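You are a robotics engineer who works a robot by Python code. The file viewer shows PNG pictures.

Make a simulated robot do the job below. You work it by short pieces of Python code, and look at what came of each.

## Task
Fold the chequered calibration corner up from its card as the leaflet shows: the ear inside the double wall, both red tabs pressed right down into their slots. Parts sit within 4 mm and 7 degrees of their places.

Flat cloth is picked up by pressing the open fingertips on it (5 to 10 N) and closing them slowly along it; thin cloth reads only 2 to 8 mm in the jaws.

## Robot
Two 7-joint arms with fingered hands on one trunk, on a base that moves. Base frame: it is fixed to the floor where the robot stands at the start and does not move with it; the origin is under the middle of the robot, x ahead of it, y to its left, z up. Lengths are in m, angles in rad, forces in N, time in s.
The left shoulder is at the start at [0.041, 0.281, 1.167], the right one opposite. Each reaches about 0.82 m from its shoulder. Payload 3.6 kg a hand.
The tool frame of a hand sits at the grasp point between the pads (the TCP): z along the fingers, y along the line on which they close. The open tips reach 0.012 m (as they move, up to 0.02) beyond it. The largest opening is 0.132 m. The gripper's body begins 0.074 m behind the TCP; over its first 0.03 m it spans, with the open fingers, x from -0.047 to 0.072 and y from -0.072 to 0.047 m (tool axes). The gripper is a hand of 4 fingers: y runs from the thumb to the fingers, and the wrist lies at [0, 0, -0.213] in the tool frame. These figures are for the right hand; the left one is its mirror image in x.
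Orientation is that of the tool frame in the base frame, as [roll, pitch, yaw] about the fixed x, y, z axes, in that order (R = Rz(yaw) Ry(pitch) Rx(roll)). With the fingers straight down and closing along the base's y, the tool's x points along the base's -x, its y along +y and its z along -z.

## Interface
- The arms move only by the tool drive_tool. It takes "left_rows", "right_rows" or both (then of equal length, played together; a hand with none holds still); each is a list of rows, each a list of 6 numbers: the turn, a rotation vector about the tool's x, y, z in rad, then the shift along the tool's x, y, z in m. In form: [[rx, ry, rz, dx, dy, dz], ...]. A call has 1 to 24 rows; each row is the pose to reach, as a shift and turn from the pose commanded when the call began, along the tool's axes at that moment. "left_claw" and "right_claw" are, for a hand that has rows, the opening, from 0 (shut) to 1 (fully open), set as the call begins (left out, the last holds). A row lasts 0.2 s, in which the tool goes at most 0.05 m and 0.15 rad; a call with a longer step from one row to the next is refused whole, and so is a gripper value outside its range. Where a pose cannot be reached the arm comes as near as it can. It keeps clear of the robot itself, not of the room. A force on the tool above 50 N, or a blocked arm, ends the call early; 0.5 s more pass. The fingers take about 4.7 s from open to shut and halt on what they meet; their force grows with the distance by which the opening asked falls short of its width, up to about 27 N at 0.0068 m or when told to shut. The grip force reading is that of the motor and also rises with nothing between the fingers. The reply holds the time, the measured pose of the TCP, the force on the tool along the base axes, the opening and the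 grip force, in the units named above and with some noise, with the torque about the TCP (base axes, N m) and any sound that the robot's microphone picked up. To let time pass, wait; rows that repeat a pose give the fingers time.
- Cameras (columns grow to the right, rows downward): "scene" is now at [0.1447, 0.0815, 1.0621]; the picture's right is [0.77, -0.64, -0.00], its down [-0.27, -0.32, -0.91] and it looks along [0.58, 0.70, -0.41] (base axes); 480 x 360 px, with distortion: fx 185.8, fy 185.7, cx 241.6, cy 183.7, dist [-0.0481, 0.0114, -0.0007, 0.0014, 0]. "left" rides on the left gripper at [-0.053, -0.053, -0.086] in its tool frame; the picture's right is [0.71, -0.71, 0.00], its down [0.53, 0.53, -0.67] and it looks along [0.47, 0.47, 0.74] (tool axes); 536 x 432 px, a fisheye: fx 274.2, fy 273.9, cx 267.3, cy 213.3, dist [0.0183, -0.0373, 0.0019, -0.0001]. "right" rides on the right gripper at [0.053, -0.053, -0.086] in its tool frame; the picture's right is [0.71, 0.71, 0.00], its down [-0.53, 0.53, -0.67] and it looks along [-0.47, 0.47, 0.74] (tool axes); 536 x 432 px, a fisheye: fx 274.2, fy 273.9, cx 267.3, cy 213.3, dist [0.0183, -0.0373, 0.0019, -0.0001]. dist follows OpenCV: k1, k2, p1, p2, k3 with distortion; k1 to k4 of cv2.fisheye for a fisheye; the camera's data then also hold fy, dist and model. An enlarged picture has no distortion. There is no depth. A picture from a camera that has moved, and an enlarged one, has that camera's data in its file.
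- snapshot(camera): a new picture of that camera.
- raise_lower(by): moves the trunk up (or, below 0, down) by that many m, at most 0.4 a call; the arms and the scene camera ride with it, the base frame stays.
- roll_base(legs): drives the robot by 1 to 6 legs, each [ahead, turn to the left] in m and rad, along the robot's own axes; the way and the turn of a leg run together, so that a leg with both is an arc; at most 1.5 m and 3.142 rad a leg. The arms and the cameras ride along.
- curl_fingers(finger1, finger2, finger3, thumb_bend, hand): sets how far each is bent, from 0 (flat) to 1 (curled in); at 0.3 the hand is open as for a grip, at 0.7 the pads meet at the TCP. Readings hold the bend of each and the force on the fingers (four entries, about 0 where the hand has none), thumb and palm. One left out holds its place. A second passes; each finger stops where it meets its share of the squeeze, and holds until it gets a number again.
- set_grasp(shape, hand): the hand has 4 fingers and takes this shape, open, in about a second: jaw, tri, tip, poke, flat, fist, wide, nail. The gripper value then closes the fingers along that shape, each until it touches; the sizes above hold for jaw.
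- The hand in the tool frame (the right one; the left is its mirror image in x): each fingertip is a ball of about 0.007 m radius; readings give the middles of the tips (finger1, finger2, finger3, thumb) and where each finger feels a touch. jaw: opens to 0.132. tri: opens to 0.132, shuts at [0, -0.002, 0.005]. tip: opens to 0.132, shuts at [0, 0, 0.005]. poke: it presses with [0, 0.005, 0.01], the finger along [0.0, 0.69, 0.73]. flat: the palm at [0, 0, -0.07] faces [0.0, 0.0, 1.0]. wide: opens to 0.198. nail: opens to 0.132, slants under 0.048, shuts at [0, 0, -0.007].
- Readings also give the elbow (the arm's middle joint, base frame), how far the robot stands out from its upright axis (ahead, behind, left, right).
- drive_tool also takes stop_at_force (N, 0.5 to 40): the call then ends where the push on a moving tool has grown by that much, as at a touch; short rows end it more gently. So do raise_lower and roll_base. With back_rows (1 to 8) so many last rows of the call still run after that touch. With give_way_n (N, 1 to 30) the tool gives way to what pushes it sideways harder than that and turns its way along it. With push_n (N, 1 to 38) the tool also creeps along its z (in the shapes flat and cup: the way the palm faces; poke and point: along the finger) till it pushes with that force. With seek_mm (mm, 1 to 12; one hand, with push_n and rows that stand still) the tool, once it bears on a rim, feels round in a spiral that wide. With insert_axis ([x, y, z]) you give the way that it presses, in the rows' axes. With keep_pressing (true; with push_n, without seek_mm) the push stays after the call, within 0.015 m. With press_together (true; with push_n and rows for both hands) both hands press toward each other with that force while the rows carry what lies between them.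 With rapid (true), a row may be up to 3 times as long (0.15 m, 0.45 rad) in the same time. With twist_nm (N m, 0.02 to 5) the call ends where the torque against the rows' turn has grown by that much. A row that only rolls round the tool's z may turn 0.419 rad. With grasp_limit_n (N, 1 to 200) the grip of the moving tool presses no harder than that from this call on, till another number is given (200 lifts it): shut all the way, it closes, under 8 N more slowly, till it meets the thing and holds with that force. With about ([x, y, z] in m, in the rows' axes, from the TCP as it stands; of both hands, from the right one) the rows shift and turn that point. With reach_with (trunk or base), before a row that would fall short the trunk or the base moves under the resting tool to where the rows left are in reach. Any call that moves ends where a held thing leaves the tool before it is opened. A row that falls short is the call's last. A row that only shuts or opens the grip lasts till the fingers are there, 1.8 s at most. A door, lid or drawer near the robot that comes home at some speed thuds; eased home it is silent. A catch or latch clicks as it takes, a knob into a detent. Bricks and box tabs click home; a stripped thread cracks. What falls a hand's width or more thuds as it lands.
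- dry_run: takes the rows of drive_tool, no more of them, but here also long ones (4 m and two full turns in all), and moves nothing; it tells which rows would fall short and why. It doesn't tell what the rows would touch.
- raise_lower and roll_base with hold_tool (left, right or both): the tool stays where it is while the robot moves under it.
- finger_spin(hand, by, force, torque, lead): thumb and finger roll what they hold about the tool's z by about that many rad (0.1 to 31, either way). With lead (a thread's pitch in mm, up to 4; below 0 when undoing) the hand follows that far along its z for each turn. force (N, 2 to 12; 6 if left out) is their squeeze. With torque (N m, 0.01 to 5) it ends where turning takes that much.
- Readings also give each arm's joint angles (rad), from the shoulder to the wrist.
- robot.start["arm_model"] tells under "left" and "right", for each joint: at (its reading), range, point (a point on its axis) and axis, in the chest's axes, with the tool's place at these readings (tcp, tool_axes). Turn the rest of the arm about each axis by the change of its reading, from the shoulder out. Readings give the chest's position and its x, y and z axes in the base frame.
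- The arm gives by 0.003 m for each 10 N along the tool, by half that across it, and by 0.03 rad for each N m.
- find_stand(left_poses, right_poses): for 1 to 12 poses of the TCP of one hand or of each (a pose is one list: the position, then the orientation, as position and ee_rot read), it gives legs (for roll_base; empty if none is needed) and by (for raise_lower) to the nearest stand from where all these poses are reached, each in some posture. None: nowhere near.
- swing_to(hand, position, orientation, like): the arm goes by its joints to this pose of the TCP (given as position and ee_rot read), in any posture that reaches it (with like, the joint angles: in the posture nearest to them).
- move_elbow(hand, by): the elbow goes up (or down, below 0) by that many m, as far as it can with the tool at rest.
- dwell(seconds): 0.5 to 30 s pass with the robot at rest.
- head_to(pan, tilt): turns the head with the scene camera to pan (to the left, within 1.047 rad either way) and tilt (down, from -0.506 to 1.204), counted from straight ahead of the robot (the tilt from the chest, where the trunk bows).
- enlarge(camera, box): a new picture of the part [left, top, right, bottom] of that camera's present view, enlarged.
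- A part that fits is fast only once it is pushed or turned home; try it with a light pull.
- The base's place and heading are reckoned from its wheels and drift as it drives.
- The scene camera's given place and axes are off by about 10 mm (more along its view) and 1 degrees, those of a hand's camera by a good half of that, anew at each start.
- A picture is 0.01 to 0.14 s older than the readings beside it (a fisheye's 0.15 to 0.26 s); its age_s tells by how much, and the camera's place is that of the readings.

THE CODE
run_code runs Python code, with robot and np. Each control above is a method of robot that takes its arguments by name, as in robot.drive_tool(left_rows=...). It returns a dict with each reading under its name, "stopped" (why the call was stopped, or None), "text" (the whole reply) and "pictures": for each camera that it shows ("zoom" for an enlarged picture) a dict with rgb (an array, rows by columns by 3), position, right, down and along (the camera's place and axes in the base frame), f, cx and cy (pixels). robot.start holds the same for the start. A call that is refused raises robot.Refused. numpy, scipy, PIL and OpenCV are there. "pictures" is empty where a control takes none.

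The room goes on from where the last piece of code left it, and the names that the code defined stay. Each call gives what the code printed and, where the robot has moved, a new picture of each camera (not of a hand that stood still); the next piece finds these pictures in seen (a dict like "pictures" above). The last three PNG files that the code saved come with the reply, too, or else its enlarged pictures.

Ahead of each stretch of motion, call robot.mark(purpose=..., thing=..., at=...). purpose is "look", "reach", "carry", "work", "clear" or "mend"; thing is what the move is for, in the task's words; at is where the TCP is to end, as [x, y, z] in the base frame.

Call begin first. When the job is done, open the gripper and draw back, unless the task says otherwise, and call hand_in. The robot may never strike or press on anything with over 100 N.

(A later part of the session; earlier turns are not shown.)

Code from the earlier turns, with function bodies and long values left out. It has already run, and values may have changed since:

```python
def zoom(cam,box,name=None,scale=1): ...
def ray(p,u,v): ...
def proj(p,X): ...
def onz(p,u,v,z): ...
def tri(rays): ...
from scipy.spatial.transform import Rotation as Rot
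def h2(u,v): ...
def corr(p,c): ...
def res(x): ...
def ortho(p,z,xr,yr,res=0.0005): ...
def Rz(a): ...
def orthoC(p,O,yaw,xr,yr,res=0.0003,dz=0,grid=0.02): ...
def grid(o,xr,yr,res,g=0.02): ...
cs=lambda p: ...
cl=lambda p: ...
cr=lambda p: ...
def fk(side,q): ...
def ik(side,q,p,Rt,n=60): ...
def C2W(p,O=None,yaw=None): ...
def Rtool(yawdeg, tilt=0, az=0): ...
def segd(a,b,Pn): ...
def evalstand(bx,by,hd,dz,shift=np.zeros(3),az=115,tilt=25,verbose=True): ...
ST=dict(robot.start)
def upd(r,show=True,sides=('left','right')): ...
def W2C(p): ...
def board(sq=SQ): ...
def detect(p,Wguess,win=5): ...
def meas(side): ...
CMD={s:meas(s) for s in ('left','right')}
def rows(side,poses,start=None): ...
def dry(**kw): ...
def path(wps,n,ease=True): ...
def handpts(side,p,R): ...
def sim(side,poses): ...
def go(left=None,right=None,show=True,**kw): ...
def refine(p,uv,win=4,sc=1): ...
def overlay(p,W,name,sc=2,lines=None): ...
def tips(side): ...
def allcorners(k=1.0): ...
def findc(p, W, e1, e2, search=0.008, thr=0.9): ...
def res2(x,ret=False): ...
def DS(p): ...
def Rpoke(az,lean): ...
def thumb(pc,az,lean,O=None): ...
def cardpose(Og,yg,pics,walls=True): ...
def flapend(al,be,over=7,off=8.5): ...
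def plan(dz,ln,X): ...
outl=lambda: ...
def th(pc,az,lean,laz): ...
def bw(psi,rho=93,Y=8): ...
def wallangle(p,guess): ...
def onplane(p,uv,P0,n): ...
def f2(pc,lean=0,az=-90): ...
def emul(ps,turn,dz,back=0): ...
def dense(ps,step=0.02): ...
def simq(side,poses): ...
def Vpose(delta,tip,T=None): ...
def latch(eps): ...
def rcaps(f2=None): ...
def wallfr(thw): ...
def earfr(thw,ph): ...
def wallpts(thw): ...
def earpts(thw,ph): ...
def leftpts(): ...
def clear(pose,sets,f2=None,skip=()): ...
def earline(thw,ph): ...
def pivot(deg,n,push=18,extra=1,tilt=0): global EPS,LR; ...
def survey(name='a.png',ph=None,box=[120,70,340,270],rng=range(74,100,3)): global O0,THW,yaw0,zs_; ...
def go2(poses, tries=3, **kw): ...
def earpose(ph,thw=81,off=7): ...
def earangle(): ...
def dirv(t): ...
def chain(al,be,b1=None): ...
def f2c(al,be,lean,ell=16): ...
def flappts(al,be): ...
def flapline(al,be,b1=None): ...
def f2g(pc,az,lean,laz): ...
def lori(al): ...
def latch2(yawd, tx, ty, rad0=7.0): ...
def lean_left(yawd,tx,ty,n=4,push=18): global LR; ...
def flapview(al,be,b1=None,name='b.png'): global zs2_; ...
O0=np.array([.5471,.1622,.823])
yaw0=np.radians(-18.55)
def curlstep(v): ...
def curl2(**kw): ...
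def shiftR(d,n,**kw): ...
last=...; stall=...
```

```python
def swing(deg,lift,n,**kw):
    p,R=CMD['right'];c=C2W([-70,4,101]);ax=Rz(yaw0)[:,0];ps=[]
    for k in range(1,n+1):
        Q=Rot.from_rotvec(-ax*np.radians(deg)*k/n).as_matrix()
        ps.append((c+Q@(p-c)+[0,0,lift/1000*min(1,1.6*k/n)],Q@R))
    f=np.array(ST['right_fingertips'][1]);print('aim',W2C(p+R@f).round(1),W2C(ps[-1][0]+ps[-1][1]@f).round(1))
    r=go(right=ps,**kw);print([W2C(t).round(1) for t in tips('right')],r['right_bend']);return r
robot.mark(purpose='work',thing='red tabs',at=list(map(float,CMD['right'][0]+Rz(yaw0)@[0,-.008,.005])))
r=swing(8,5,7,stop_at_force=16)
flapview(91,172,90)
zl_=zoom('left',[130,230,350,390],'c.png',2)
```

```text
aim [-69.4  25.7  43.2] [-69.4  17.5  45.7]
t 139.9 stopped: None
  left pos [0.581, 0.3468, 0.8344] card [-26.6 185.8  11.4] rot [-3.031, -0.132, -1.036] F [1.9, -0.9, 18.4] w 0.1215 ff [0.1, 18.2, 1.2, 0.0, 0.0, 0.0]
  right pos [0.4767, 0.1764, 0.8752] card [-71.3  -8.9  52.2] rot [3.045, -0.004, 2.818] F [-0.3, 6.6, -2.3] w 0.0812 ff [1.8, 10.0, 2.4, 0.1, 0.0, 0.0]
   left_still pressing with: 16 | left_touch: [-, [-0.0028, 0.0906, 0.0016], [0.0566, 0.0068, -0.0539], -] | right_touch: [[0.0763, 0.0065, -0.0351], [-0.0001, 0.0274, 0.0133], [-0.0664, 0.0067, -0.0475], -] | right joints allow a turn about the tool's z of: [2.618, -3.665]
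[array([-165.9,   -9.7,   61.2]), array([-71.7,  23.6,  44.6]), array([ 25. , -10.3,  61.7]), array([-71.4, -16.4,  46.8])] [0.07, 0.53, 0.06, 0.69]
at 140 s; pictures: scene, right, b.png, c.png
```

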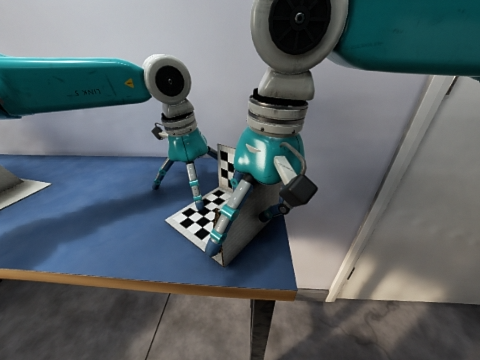

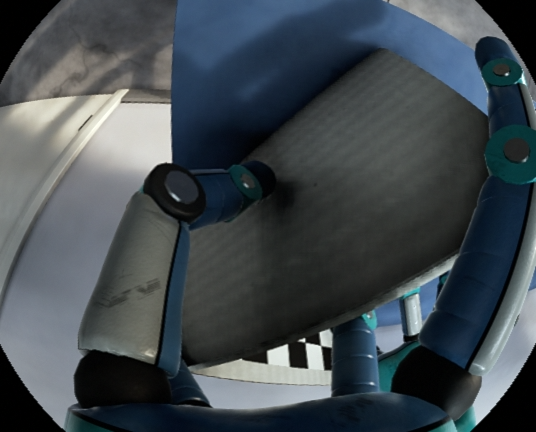

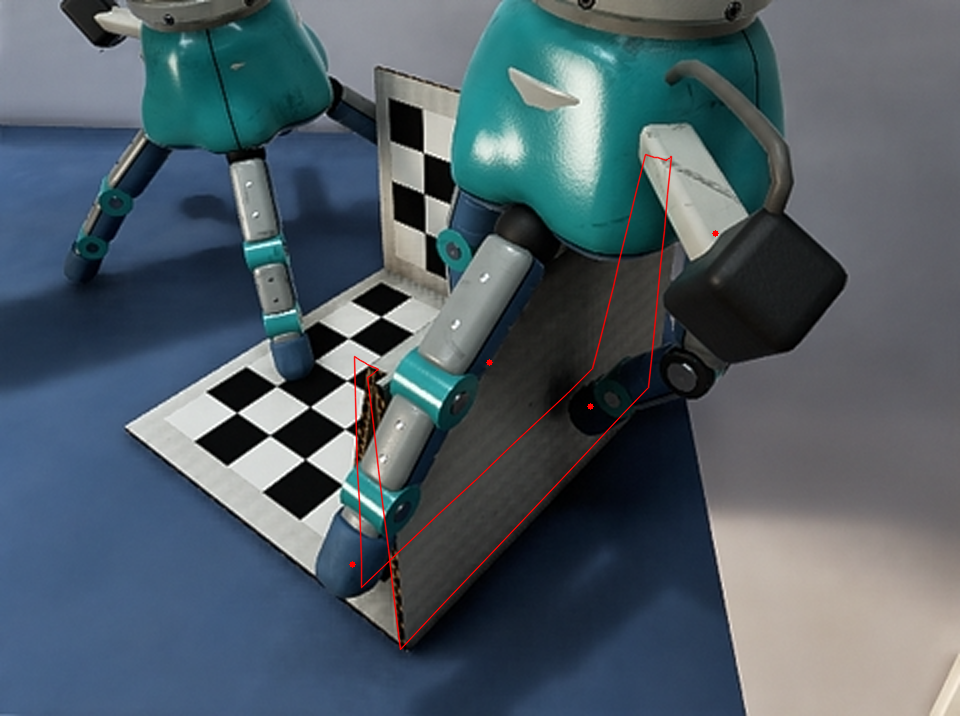

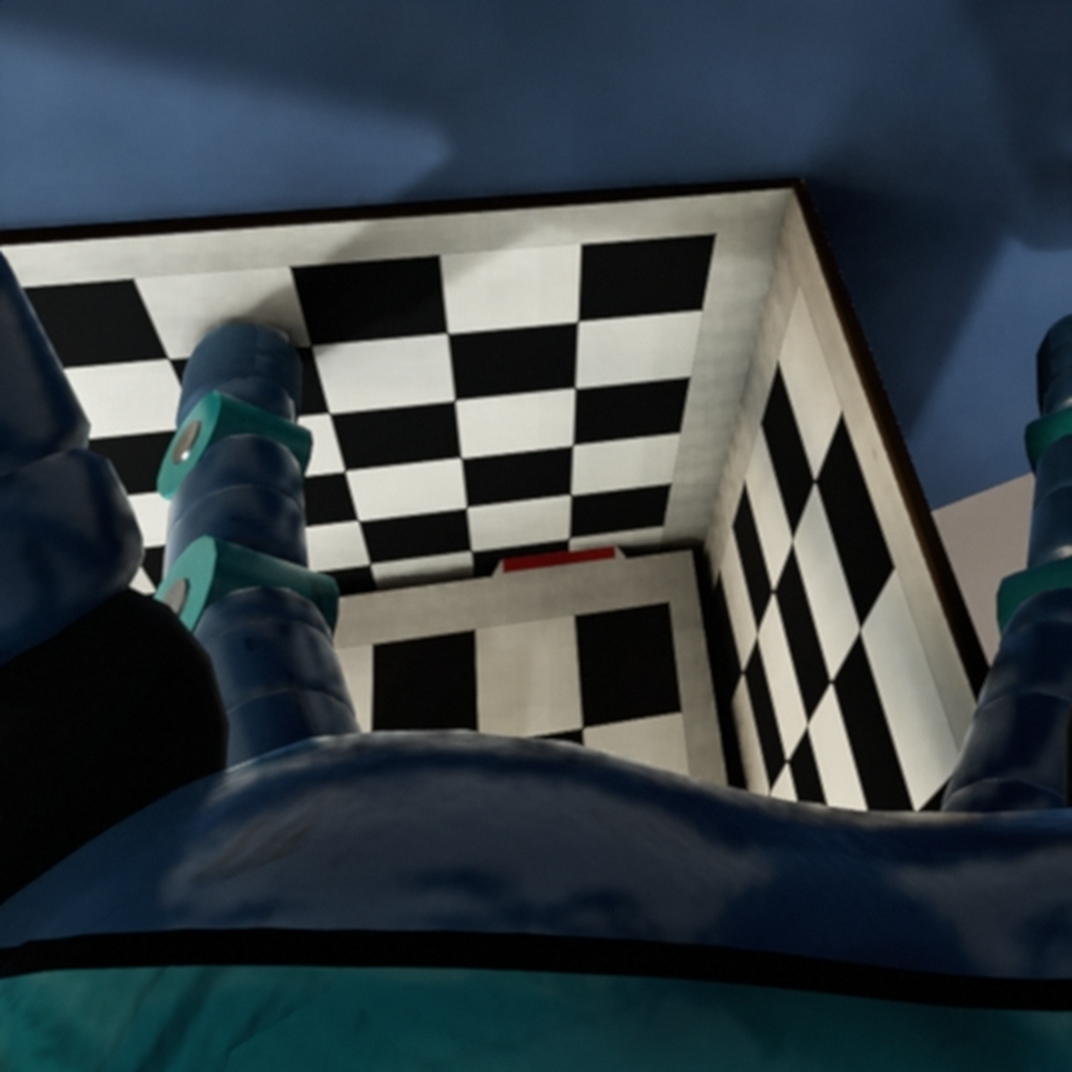

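```python
print(Rz(yaw0).T@np.array(ST['right_force']),Rz(yaw0).T@np.array(ST['right_moment']),ST['right_fingertips'],ST['right_finger_force'])
zq_=zoom('scene',[195,185,245,265],'a.png',2)
zl_=zoom('left',[215,315,295,365],'b.png',2)
zs_=zoom('scene',[120,70,340,270]);ob=cardpose(O0,yaw0,[cs(zs_)],False)
zr_=zoom('right',[170,230,470,410],'c.png',2)
```

```text
[-2.3840858   6.16166657 -2.3       ] [0.24661906 0.01946892 0.        ] [[0.0947, 0.0001, -0.0087], [0.0004, 0.0316, 0.0107], [-0.0962, -0.0004, -0.01], [0.0001, -0.008, 0.0047]] 7.2
9 [0.5453 0.1594] -18.93 0.21
at 140 s; pictures: a.png, b.png, c.png
```

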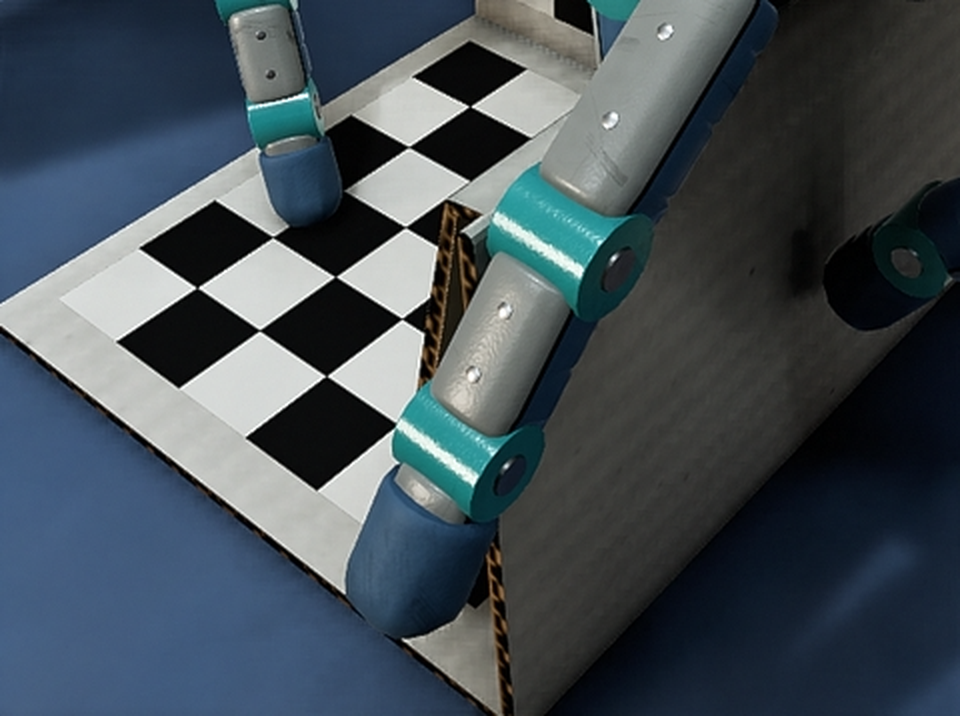

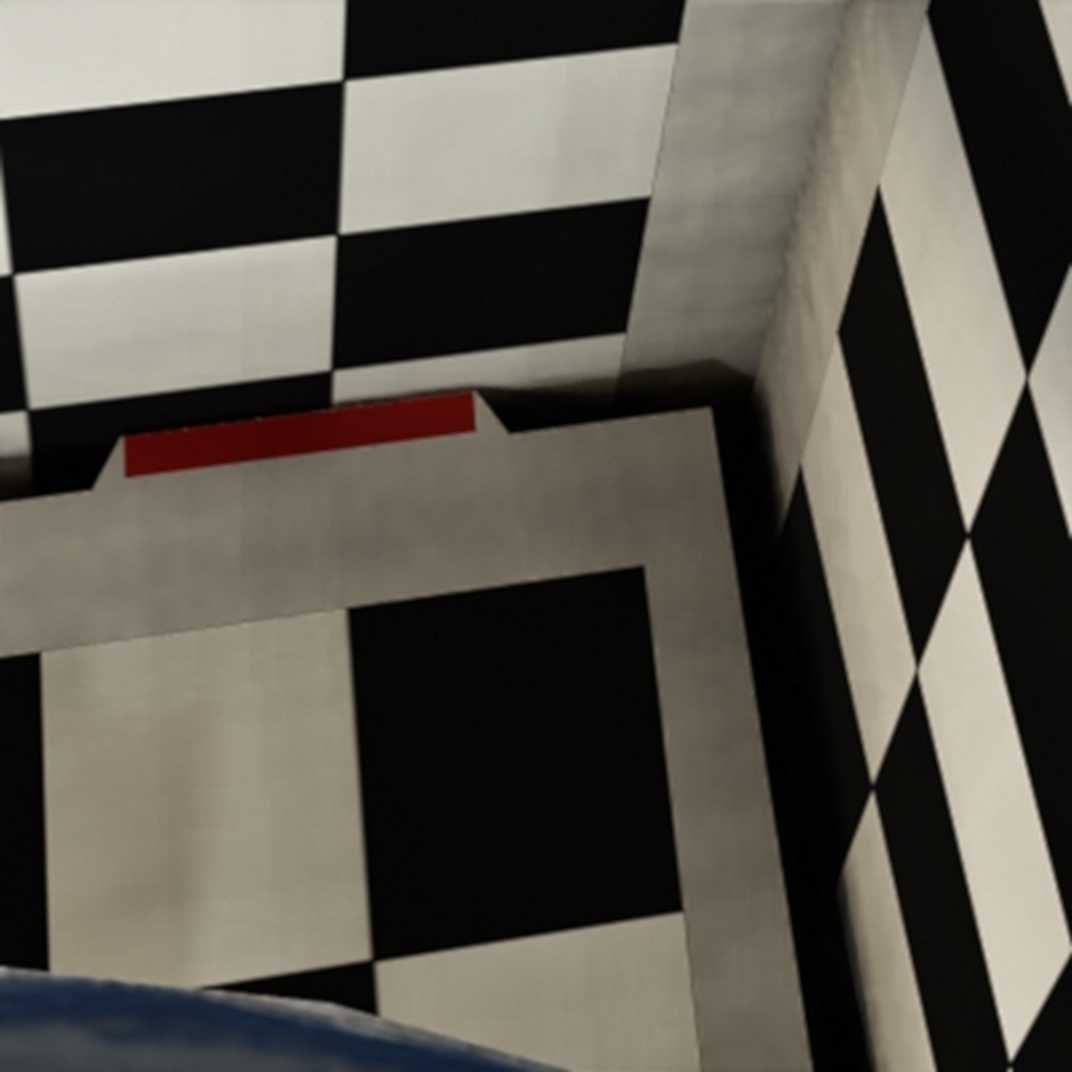

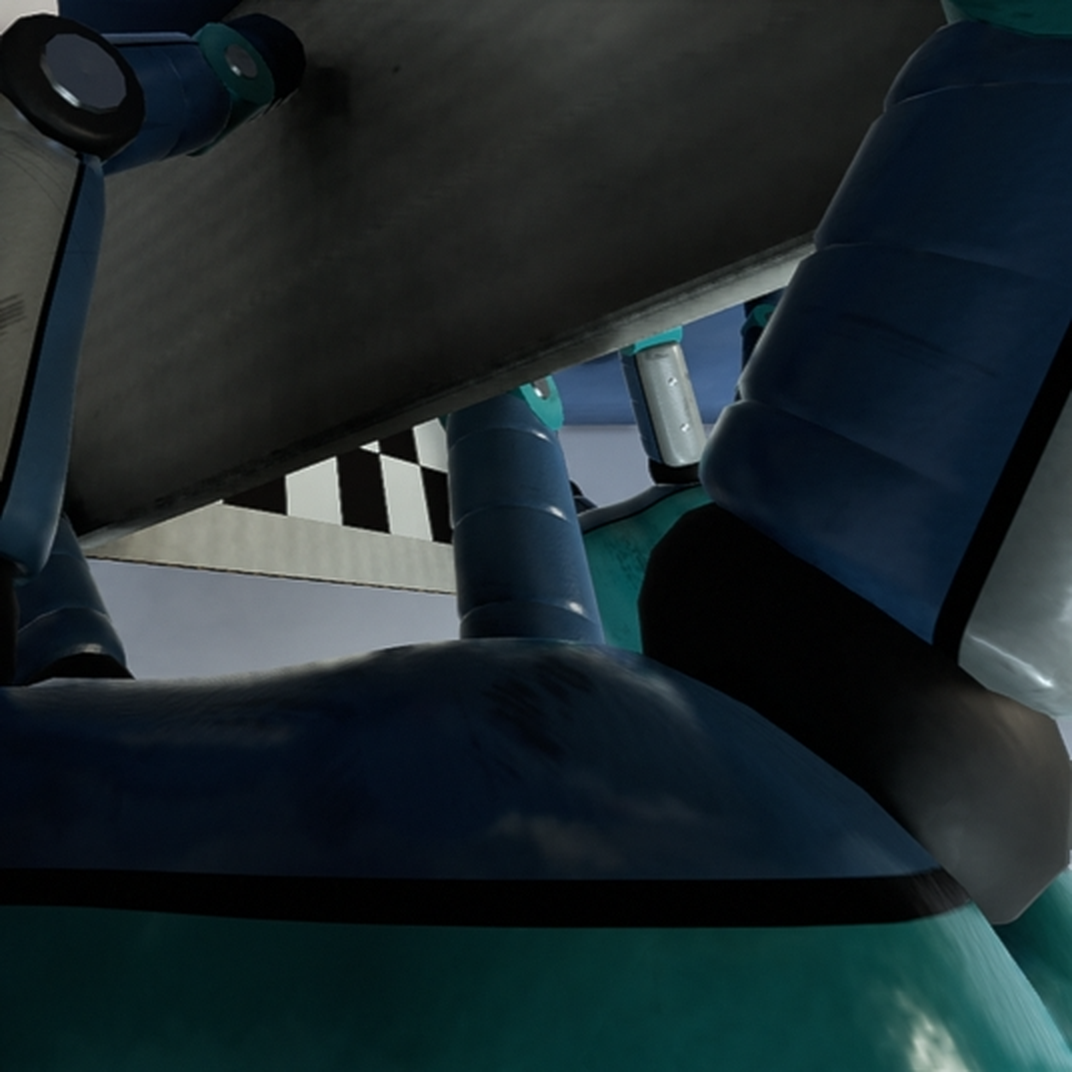

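```python
O0=np.array([.5455,.1596,.823]);yaw0=np.radians(-18.9)
r=swing(3.5,6,6,stop_at_force=14)
print(Rz(yaw0).T@np.array(ST['right_force']),Rz(yaw0).T@np.array(ST['right_moment']),ST['right_fingertips'])
flapview(90,168,90)
zl_=zoom('left',[130,230,350,390],'c.png',2)
```

```text
aim [-68.9  26.3  45.4] [-68.9  22.9  50.1]
t 141.4 stopped: None
  left pos [0.581, 0.3464, 0.8342] card [-26.9 188.2  11.2] rot [-3.029, -0.134, -1.031] F [0.5, -1.7, 17.4] w 0.1215 ff [0.0, 18.0, 0.4, 0.0, 0.1, 0.1]
  right pos [0.4755, 0.1732, 0.8816] card [-70.6  -9.8  58.6] rot [3.108, 0.0, 2.819] F [0.6, 7.7, -4.1] w 0.0807 ff [1.6, 9.3, 2.0, 0.0, 0.0, 0.0]
   left_still pressing with: 16 | left_touch: [-, [-0.0018, 0.0923, 0.0], [0.0561, 0.0057, -0.0541], -] | right_touch: [[0.0744, 0.0077, -0.0377], [-0.0001, 0.0278, 0.0123], [-0.069, 0.0063, -0.043], -] | right joints allow a turn about the tool's z of: [2.618, -3.491]
[array([-164.7,  -10.8,   67.6]), array([-70.9,  22.1,  47.2]), array([23.1, -9.2, 67.3]), array([-70.7, -16.6,  52.7])] [0.08, 0.53, 0.08, 0.7]
[-1.9265129   7.47920771 -4.1       ] [0.19271291 0.0237009  0.        ] [[0.0941, 0.0, -0.009], [0.0, 0.0315, 0.0125], [-0.0937, 0.0002, -0.0087], [0.0001, -0.007, 0.0057]]
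at 141 s; pictures: scene, right, b.png, c.png
```

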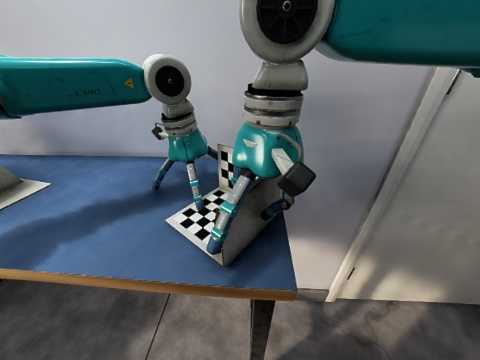

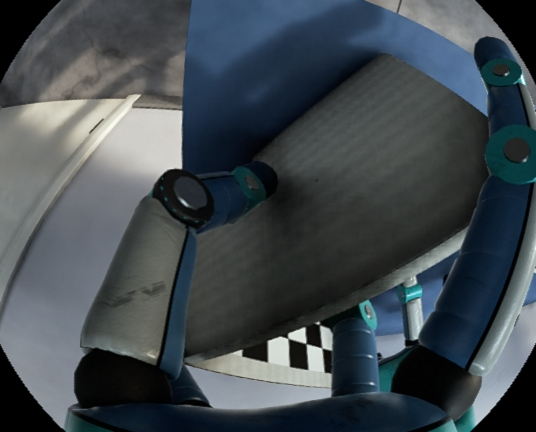

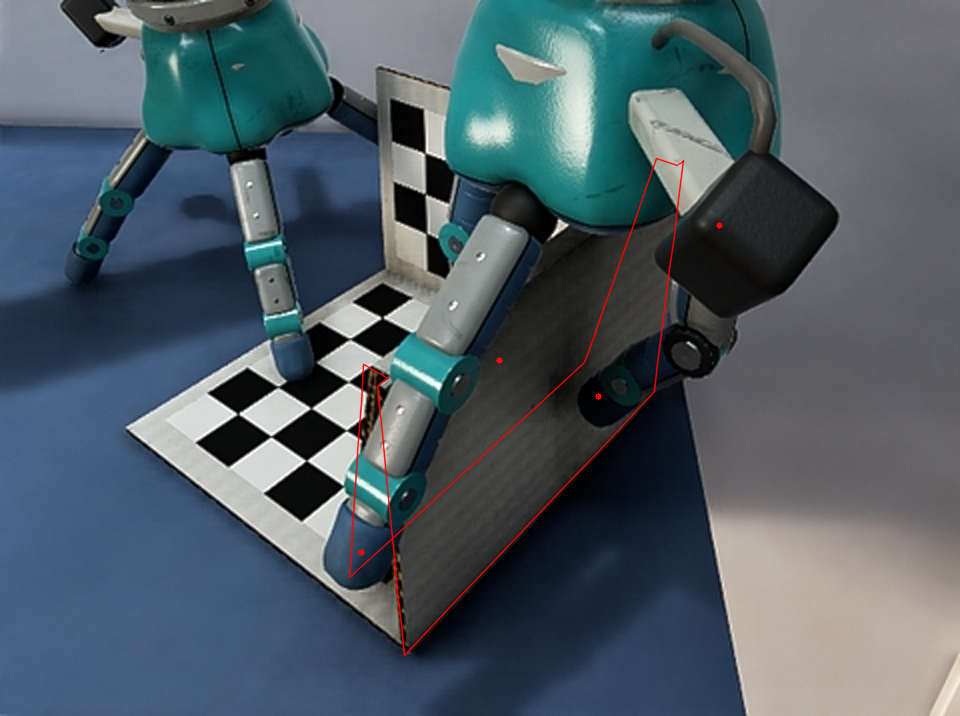

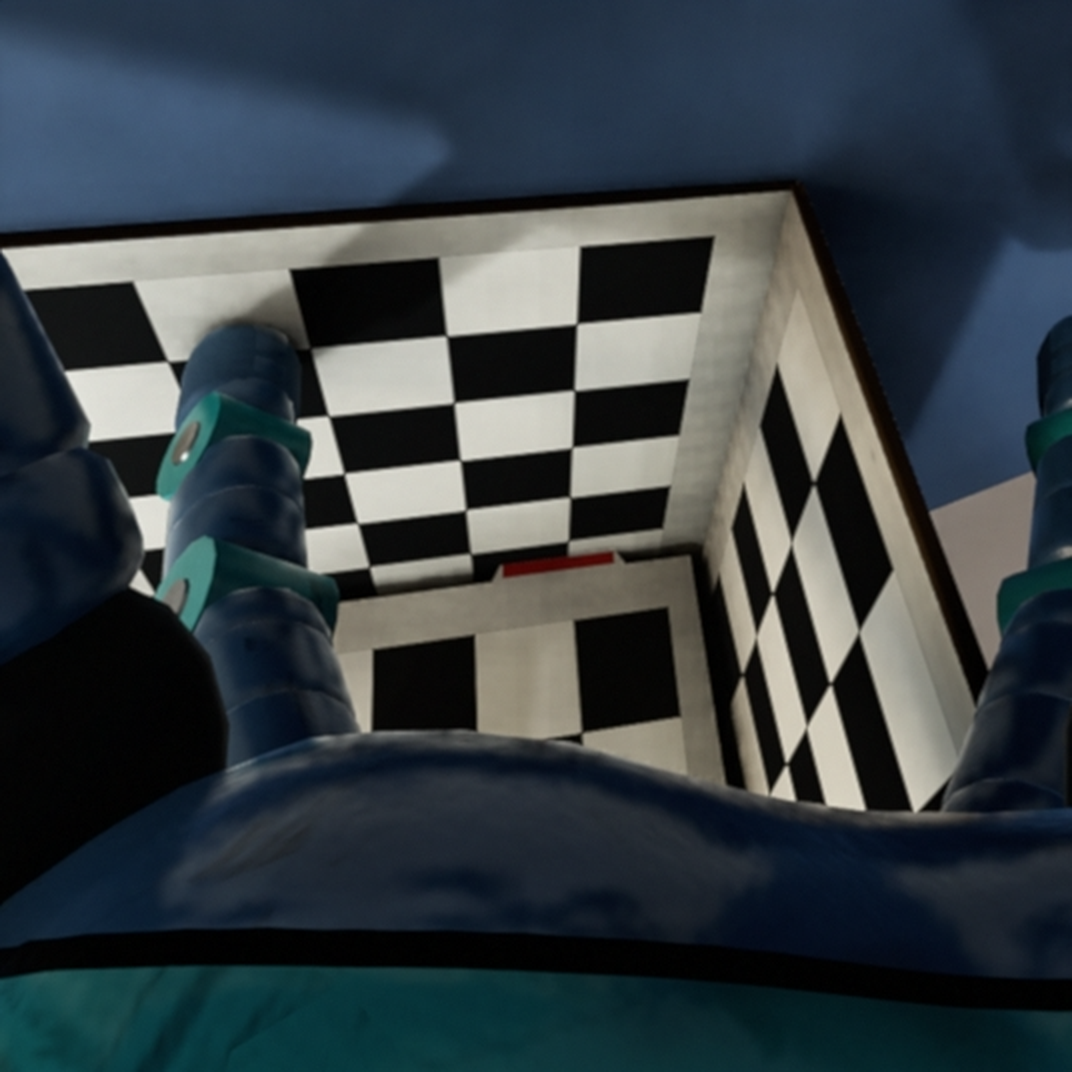

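```python
r=swing(5,2.5,6,stop_at_force=12)
print(Rz(yaw0).T@np.array(ST['right_force']),Rz(yaw0).T@np.array(ST['right_moment']),ST['right_fingertips'])
flapview(90,172,90)
zl_=zoom('left',[130,230,350,390],'c.png',2)
```

```text
aim [-68.5  22.8  48.3] [-68.5  18.1  49.4]
t 143.4 stopped: stopped in row 6 (left hand): the held thing left the tool; the commanded pose is now the measured one
  left pos [0.5812, 0.3451, 0.8345] card [-26.3 187.1  11.5] rot [-3.028, -0.134, -1.036] F [0.8, -2.8, 17.2] w 0.1215 ff [0.0, 17.5, 0.3, 0.0, 0.0, 0.1]
  right pos [0.476, 0.1718, 0.8842] card [-69.7 -11.   61.2] rot [-3.103, -0.003, 2.826] F [0.1, 3.8, 0.0] w 0.0854 ff [2.8, 8.2, 2.9, 0.0, 0.0, 0.1]
   left_still pressing with: 16 | left_touch: [-, [-0.0021, 0.0923, 0.0], [0.056, 0.0083, -0.0535], -] | right_touch: [[0.0749, 0.0062, -0.0382], [-0.0007, 0.0289, 0.0131], [-0.0684, 0.0027, -0.0395], -] | right joints allow a turn about the tool's z of: [2.618, -3.491] | stopped in row 6 (left hand): the held thing left the tool; the commanded pose is now the measured one
[array([-168. ,  -11.4,   73.3]), array([-70.2,  20. ,  47.5]), array([30.3, -8.8, 73.1]), array([-69.7, -18.2,  55.8])] [0.0, 0.53, 0.0, 0.7]
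[-1.13627765  3.62751611  0.        ] [0.28459561 0.00231002 0.12      ] [[0.0983, 0.0005, -0.0118], [0.0, 0.0315, 0.0125], [-0.1, 0.0003, -0.0122], [0.0001, -0.007, 0.0057]]
at 143 s; pictures: scene, right, b.png, c.png
```

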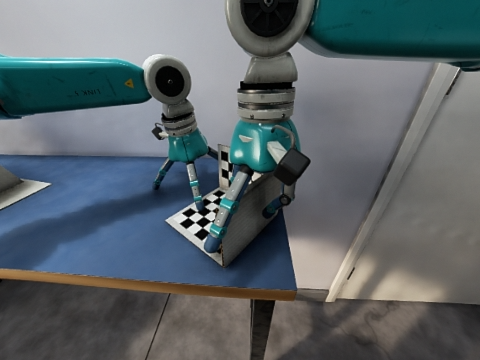

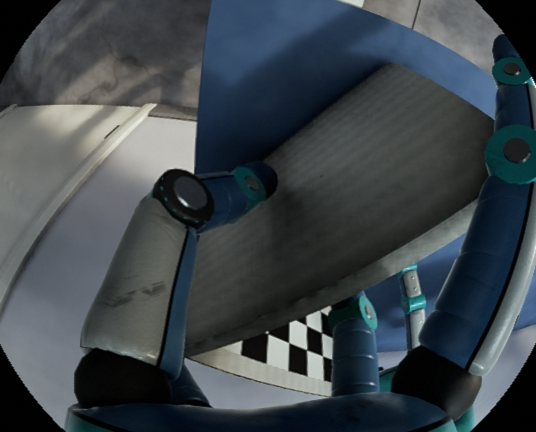

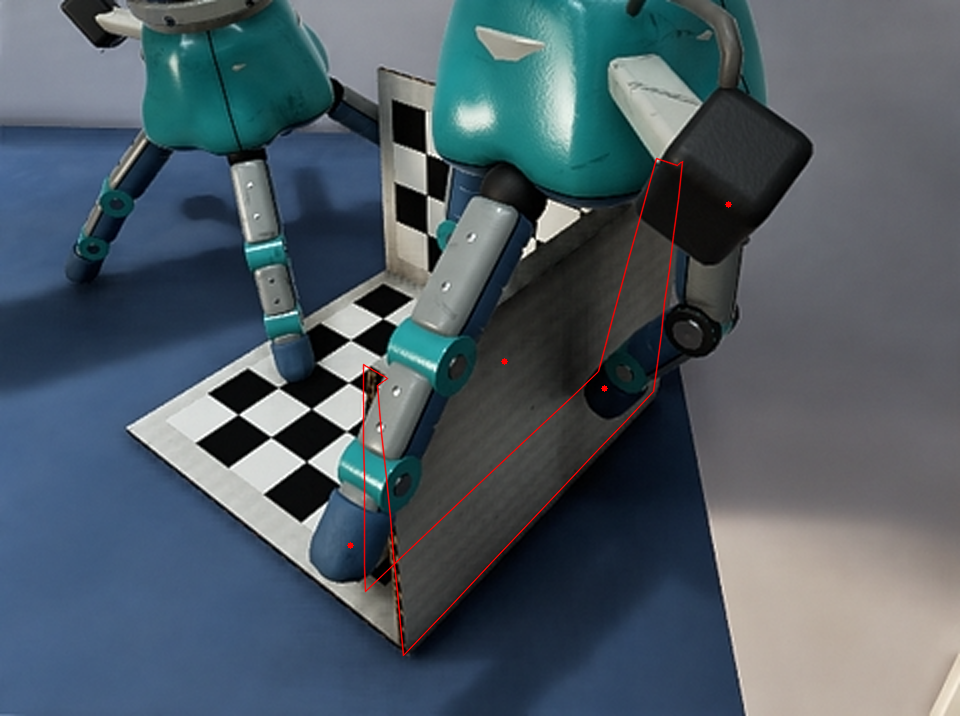

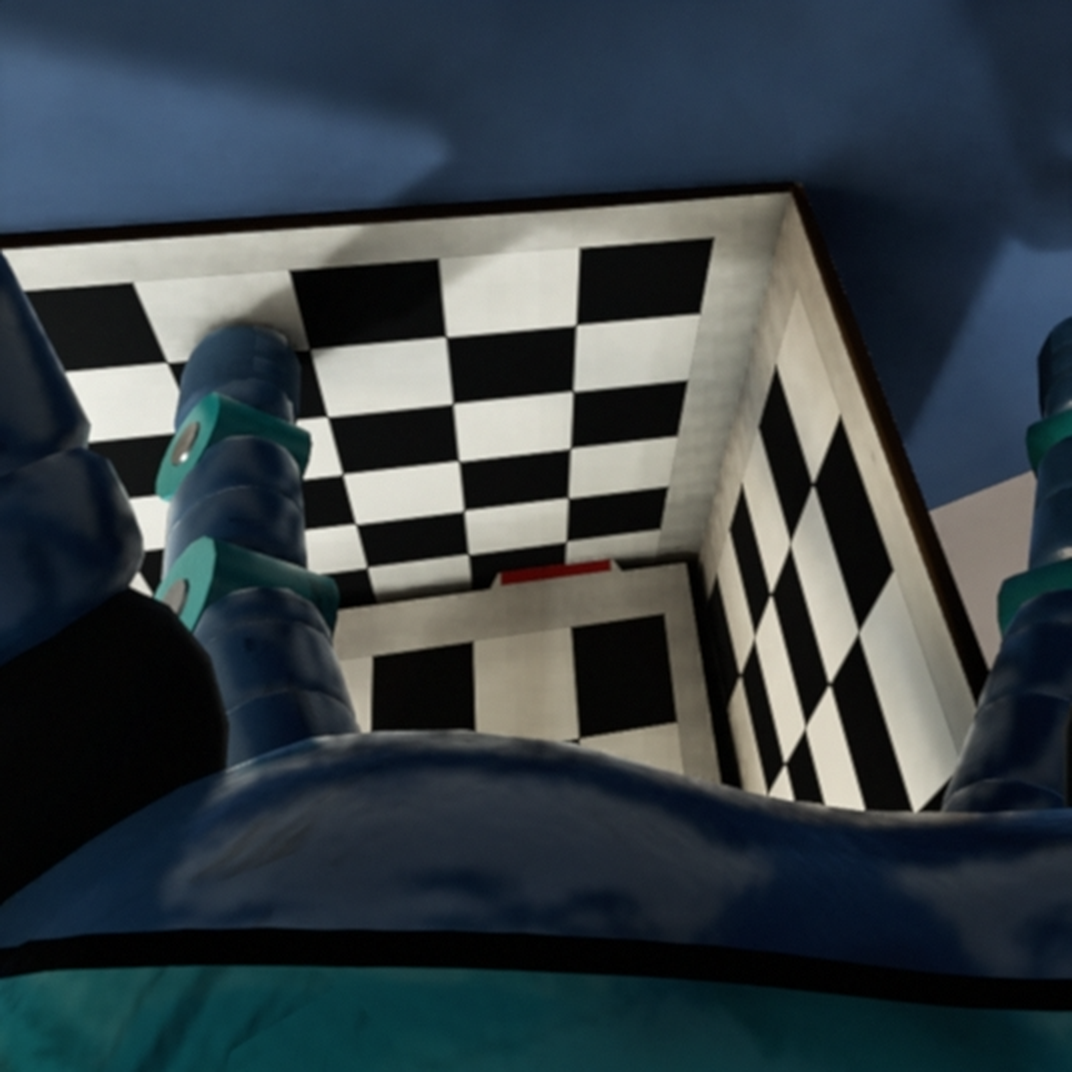

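```python
def swing(deg,lift,n,dy=0,**kw):
    p,R=CMD['right'];c=C2W([-70,4,101]);ax=Rz(yaw0)[:,0];ps=[]
    for k in range(1,n+1):
        Q=Rot.from_rotvec(-ax*np.radians(deg)*k/n).as_matrix();e=min(1,1.6*k/n)
        ps.append((c+Q@(p-c)+Rz(yaw0)@np.array([0,dy,lift])/1000*e,Q@R))
    f=np.array(ST['right_fingertips'][1]);print('aim',W2C(p+R@f).round(1),W2C(ps[-1][0]+ps[-1][1]@f).round(1))
    r=go(right=ps,**kw);print([W2C(t).round(1) for t in tips('right')],r['right_bend']);return r
r=swing(5,2,6,dy=-2.5,stop_at_force=12)
print(Rz(yaw0).T@np.array(ST['right_force']),Rz(yaw0).T@np.array(ST['right_moment']),ST['right_fingertips'])
flapview(90,175,90)
zl_=zoom('left',[130,230,350,390],'c.png',2)
```

```text
aim [-70.2  20.   47.5] [-70.2  12.8  48.3]
t 144.8 stopped: stopped in row 3 (left hand): the held thing left the tool; the commanded pose is now the measured one
  left pos [0.5811, 0.345, 0.8345] card [-26.4 186.9  11.5] rot [-3.028, -0.134, -1.036] F [1.0, -2.8, 17.4] w 0.1215 ff [0.0, 17.4, 0.2, 0.1, 0.0, 0.1]
  right pos [0.4738, 0.1716, 0.8861] card [-71.7 -11.9  63.1] rot [-3.08, -0.006, 2.825] F [0.9, 4.3, 0.3] w 0.0873 ff [2.9, 8.6, 2.2, 0.1, 0.1, 0.0]
   left_still pressing with: 16 | left_touch: [-, [-0.0015, 0.0917, 0.0003], -, -] | right_touch: [[0.0752, 0.0063, -0.0386], [0.0002, 0.0279, 0.0131], [-0.0676, 0.0031, -0.0395], -] | right joints allow a turn about the tool's z of: [2.443, -3.491] | stopped in row 3 (left hand): the held thing left the tool; the commanded pose is now the measured one
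[array([-172. ,  -12.5,   76.8]), array([-72.2,  18.8,  48.7]), array([26.9, -9.8, 74.8]), array([-71.8, -19.2,  57.8])] [0.0, 0.53, 0.0, 0.7]
[-0.54136808  4.35969272  0.3       ] [ 0.31025234 -0.04175507  0.14      ] [[0.1004, -0.0001, -0.0131], [0.0, 0.0315, 0.0125], [-0.0986, 0.0, -0.0123], [0.0001, -0.007, 0.0057]]
at 145 s; pictures: scene, b.png, c.png
```

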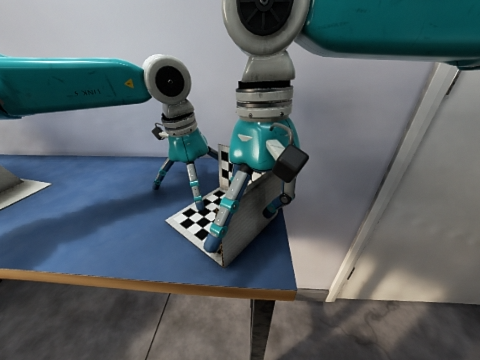

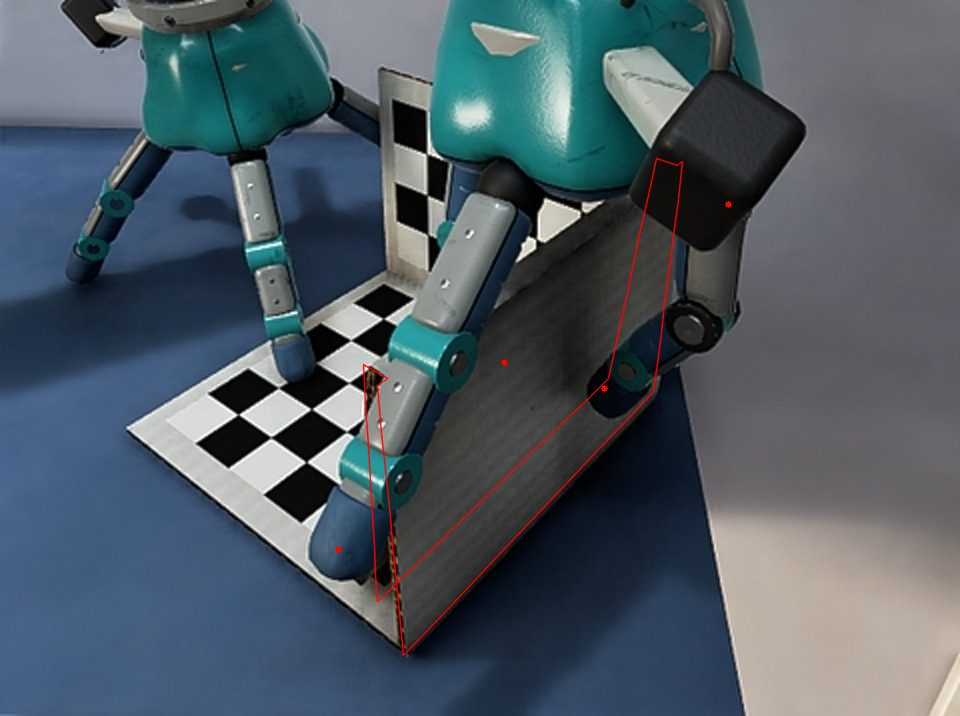

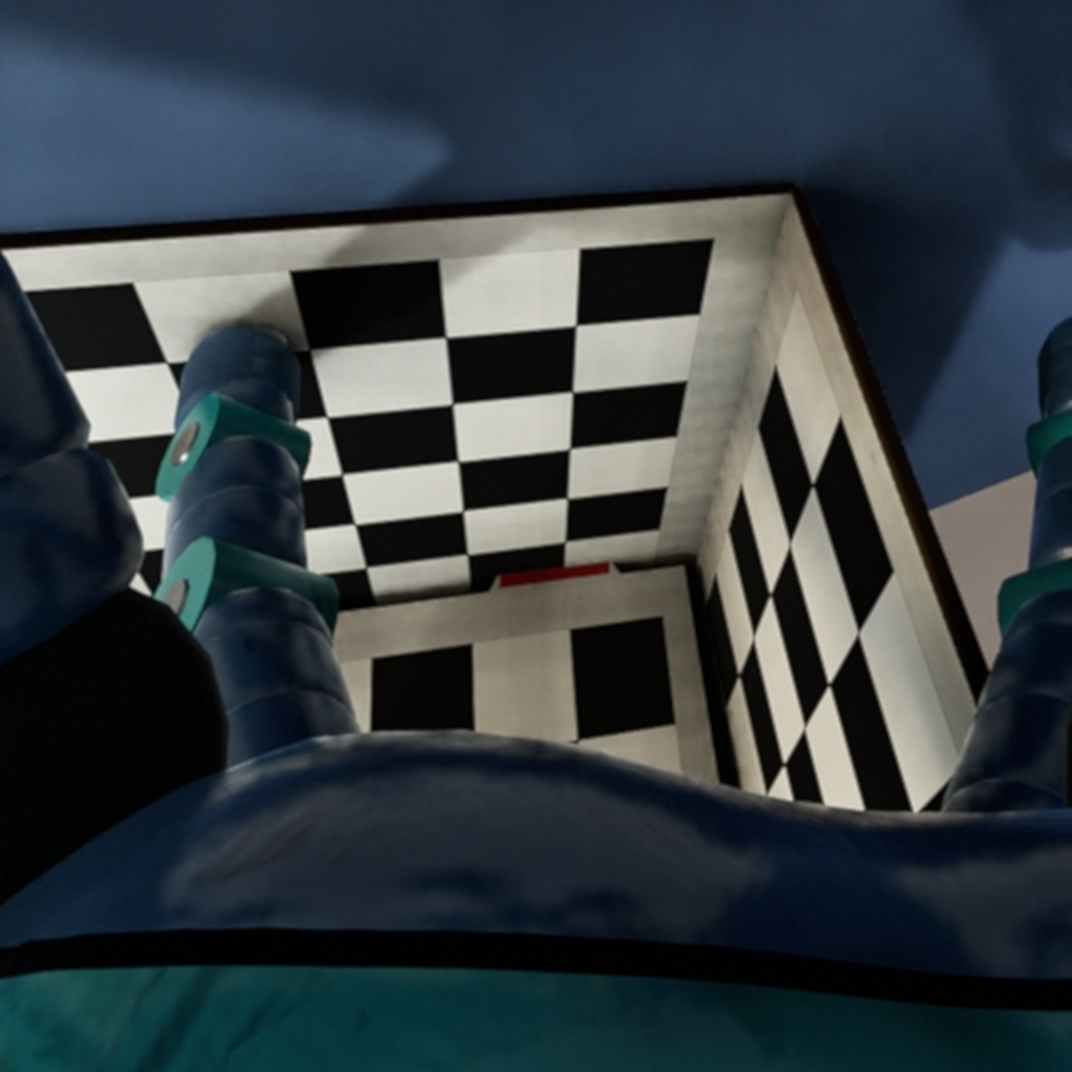

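```python
print(latch2(0,0,0))
robot.mark(purpose='work',thing='back wall of the card',at=list(map(float,meas('left')[0])))
r=lean_left(1.2,0,0.6,n=2,push=17)
robot.mark(purpose='work',thing='red tabs',at=list(map(float,CMD['right'][0]+Rz(yaw0)@[0,-.006,.003])))
r=swing(4.5,2,6,dy=-2.5,stop_at_force=12)
print(Rz(yaw0).T@np.array(ST['right_force']),Rz(yaw0).T@np.array(ST['right_moment']),ST['right_fingertips'])
flapview(90,175,90)
zl_=zoom('left',[130,230,350,390],'c.png',2)
```

```text
(np.float64(88.75), 'body 56.2', 'tips z', [np.float64(7.8), np.float64(4.5), np.float64(25.4), np.float64(33.7)], 'wrist', array([-64., 187., 221.]))
t 145.5 stopped: None
  left pos [0.582, 0.3439, 0.8342] card [-25.2 186.2  11.2] rot [-3.02, -0.132, -1.047] F [1.4, -3.4, 18.3] w 0.1215 ff [0.0, 17.6, 1.3, 0.1, 0.1, 0.1]
  right pos [0.4737, 0.1716, 0.8862] card [-71.8 -11.9  63.2] rot [-3.08, -0.008, 2.823] F [1.2, 4.3, 0.3] w 0.0876 ff [3.0, 8.5, 2.3, 0.0, 0.0, 0.1]
   left_still pressing with: 17 | left_touch: [-, [-0.0022, 0.0914, 0.0003], [0.0556, 0.0064, -0.0536], -] | right_touch: [[0.0743, 0.0066, -0.038], [0.0005, 0.0281, 0.0131], [-0.0685, 0.0034, -0.0394], -] | left joints allow a turn about the tool's z of: [4.363, -2.269]
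[array([-99.1, 249. ,   7.7]), array([-82.4, 120. ,   3.5]), array([ 37.2, 130.9,  24.9]), array([ 34.6, 259. ,  34.1])]
aim [-72.2  18.8  48.7] [-72.2  12.1  49.7]
t 147.6 stopped: stopped in row 6 (left hand): the held thing left the tool; the commanded pose is now the measured one
  left pos [0.5809, 0.3438, 0.8339] card [-26.2 185.7  10.9] rot [-3.02, -0.131, -1.051] F [1.0, -4.2, 17.3] w 0.1215 ff [0.0, 17.7, 0.3, 0.1, 0.1, 0.0]
  right pos [0.4737, 0.1686, 0.889] card [-70.8 -14.7  66. ] rot [-3.018, -0.012, 2.83] F [0.3, 4.3, -1.6] w 0.0841 ff [3.5, 8.5, 0.7, 0.1, 0.1, 0.0]
   left_still pressing with: 17 | left_touch: [-, [-0.0016, 0.0919, 0.0], -, -] | right_touch: [[0.0771, 0.0065, -0.0357], [0.0008, 0.0289, 0.0128], [-0.0691, 0.002, -0.0384], -] | right joints allow a turn about the tool's z of: [2.443, -3.491] | stopped in row 6 (left hand): the held thing left the tool; the commanded pose is now the measured one
[array([-167.7,  -15. ,   78.1]), array([-71.1,  16.1,  50.2]), array([ 27.9, -11.4,  77. ]), array([-70.9, -22.4,  61.2])] [0.04, 0.52, 0.0, 0.7]
[-1.10901929  4.16534227 -1.6       ] [0.24947804 0.04313594 0.24      ] [[0.097, 0.0002, -0.011], [-0.0005, 0.0326, 0.0119], [-0.0986, 0.0, -0.0123], [0.0001, -0.007, 0.0057]]
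at 148 s; pictures: scene, right, b.png, c.png
```

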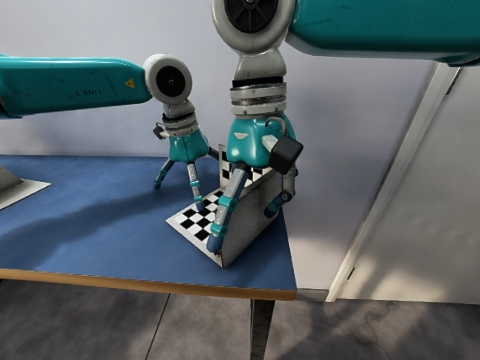

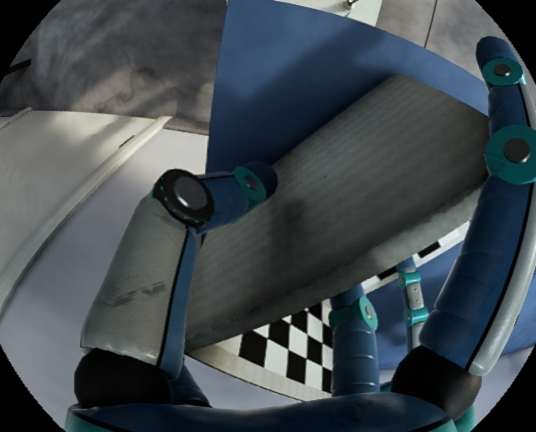

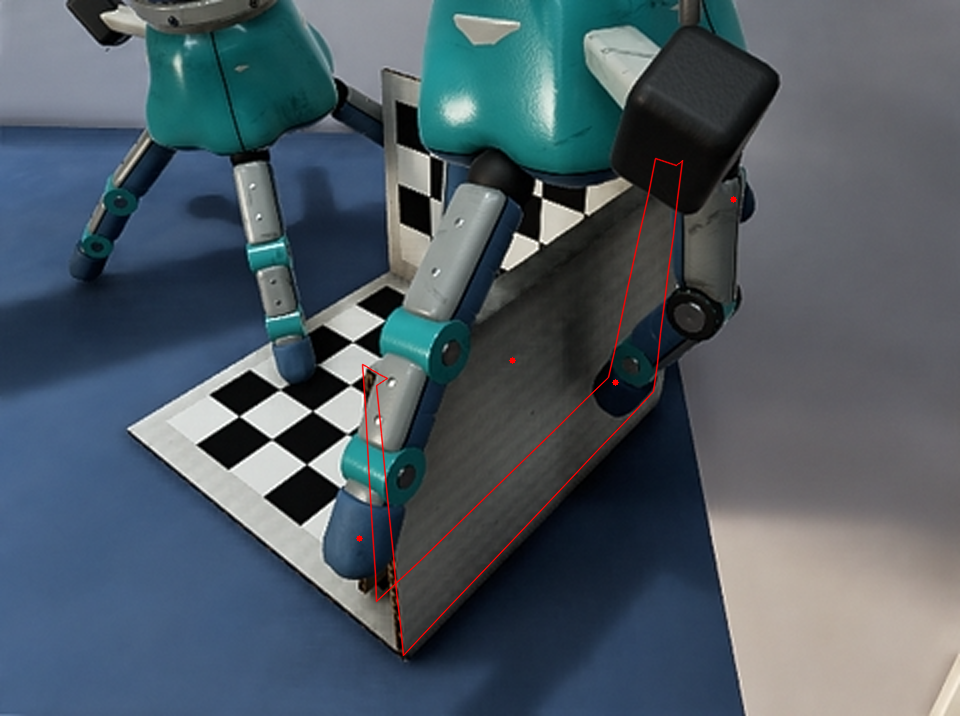

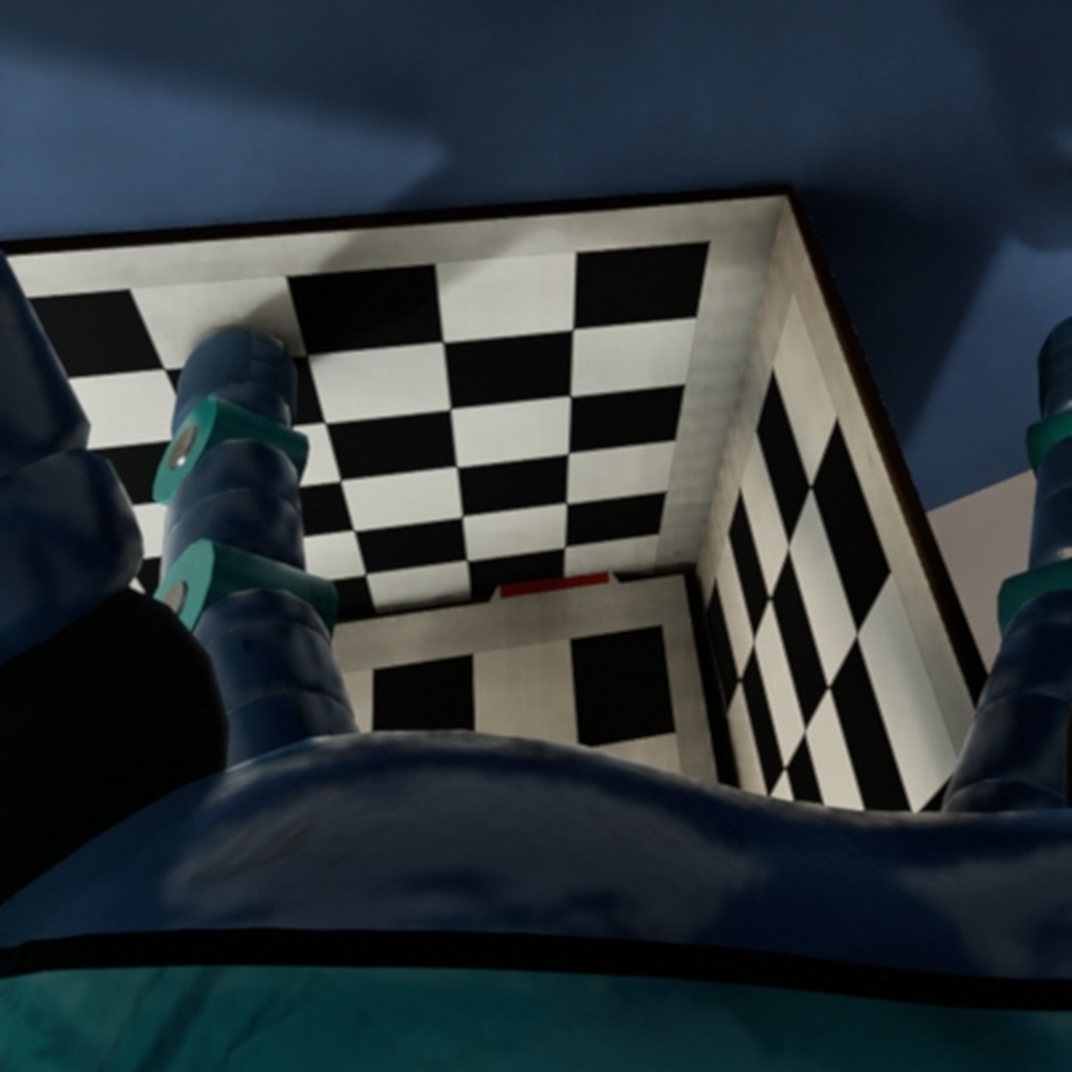

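```python
r=swing(4,1.5,6,dy=-4,stop_at_force=12)
print(Rz(yaw0).T@np.array(ST['right_force']),Rz(yaw0).T@np.array(ST['right_moment']),ST['right_fingertips'],ST['right_joint angles'])
flapview(90,178,90)
zl_=zoom('left',[130,230,350,390],'c.png',2)
```

```text
aim [-71.1  16.1  50.2] [-71.1   8.6  50.9]
t 149.1 stopped: None
  left pos [0.5808, 0.3433, 0.8342] card [-26.1 185.2  11.2] rot [-3.019, -0.133, -1.046] F [0.8, -6.1, 16.2] w 0.1215 ff [0.1, 16.2, 0.0, 0.1, 0.0, 0.0]
  right pos [0.4707, 0.1647, 0.8899] card [-72.4 -19.4  66.9] rot [-2.952, -0.015, 2.824] F [1.5, 10.3, -2.9] w 0.0813 ff [1.0, 10.9, 0.0, 0.0, 0.1, 0.0]
   left_still pressing with: 17 | left_touch: [-, [-0.0027, 0.0931, -0.0019], -, -] | right_touch: [[0.0785, 0.0067, -0.0343], [0.0001, 0.0311, 0.0139], -, -] | right joints allow a turn about the tool's z of: [2.443, -3.491]
[array([-167.3,  -18.2,   77.1]), array([-72.8,  12.8,  47.7]), array([ 26.3, -15.9,  77.5]), array([-72.5, -27.4,  62.6])] [0.07, 0.51, 0.0, 0.7]
[-1.91722137 10.23055532 -2.9       ] [0.15785201 0.03290508 0.14      ] [[0.095, 0.0007, -0.0091], [-0.0003, 0.0352, 0.0128], [-0.0986, 0.0, -0.0123], [0.0001, -0.007, 0.0057]] [1.365, 0.271, -1.253, 1.543, 1.449, -1.735, 0.529]
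at 149 s; pictures: scene, right, b.png, c.png
```

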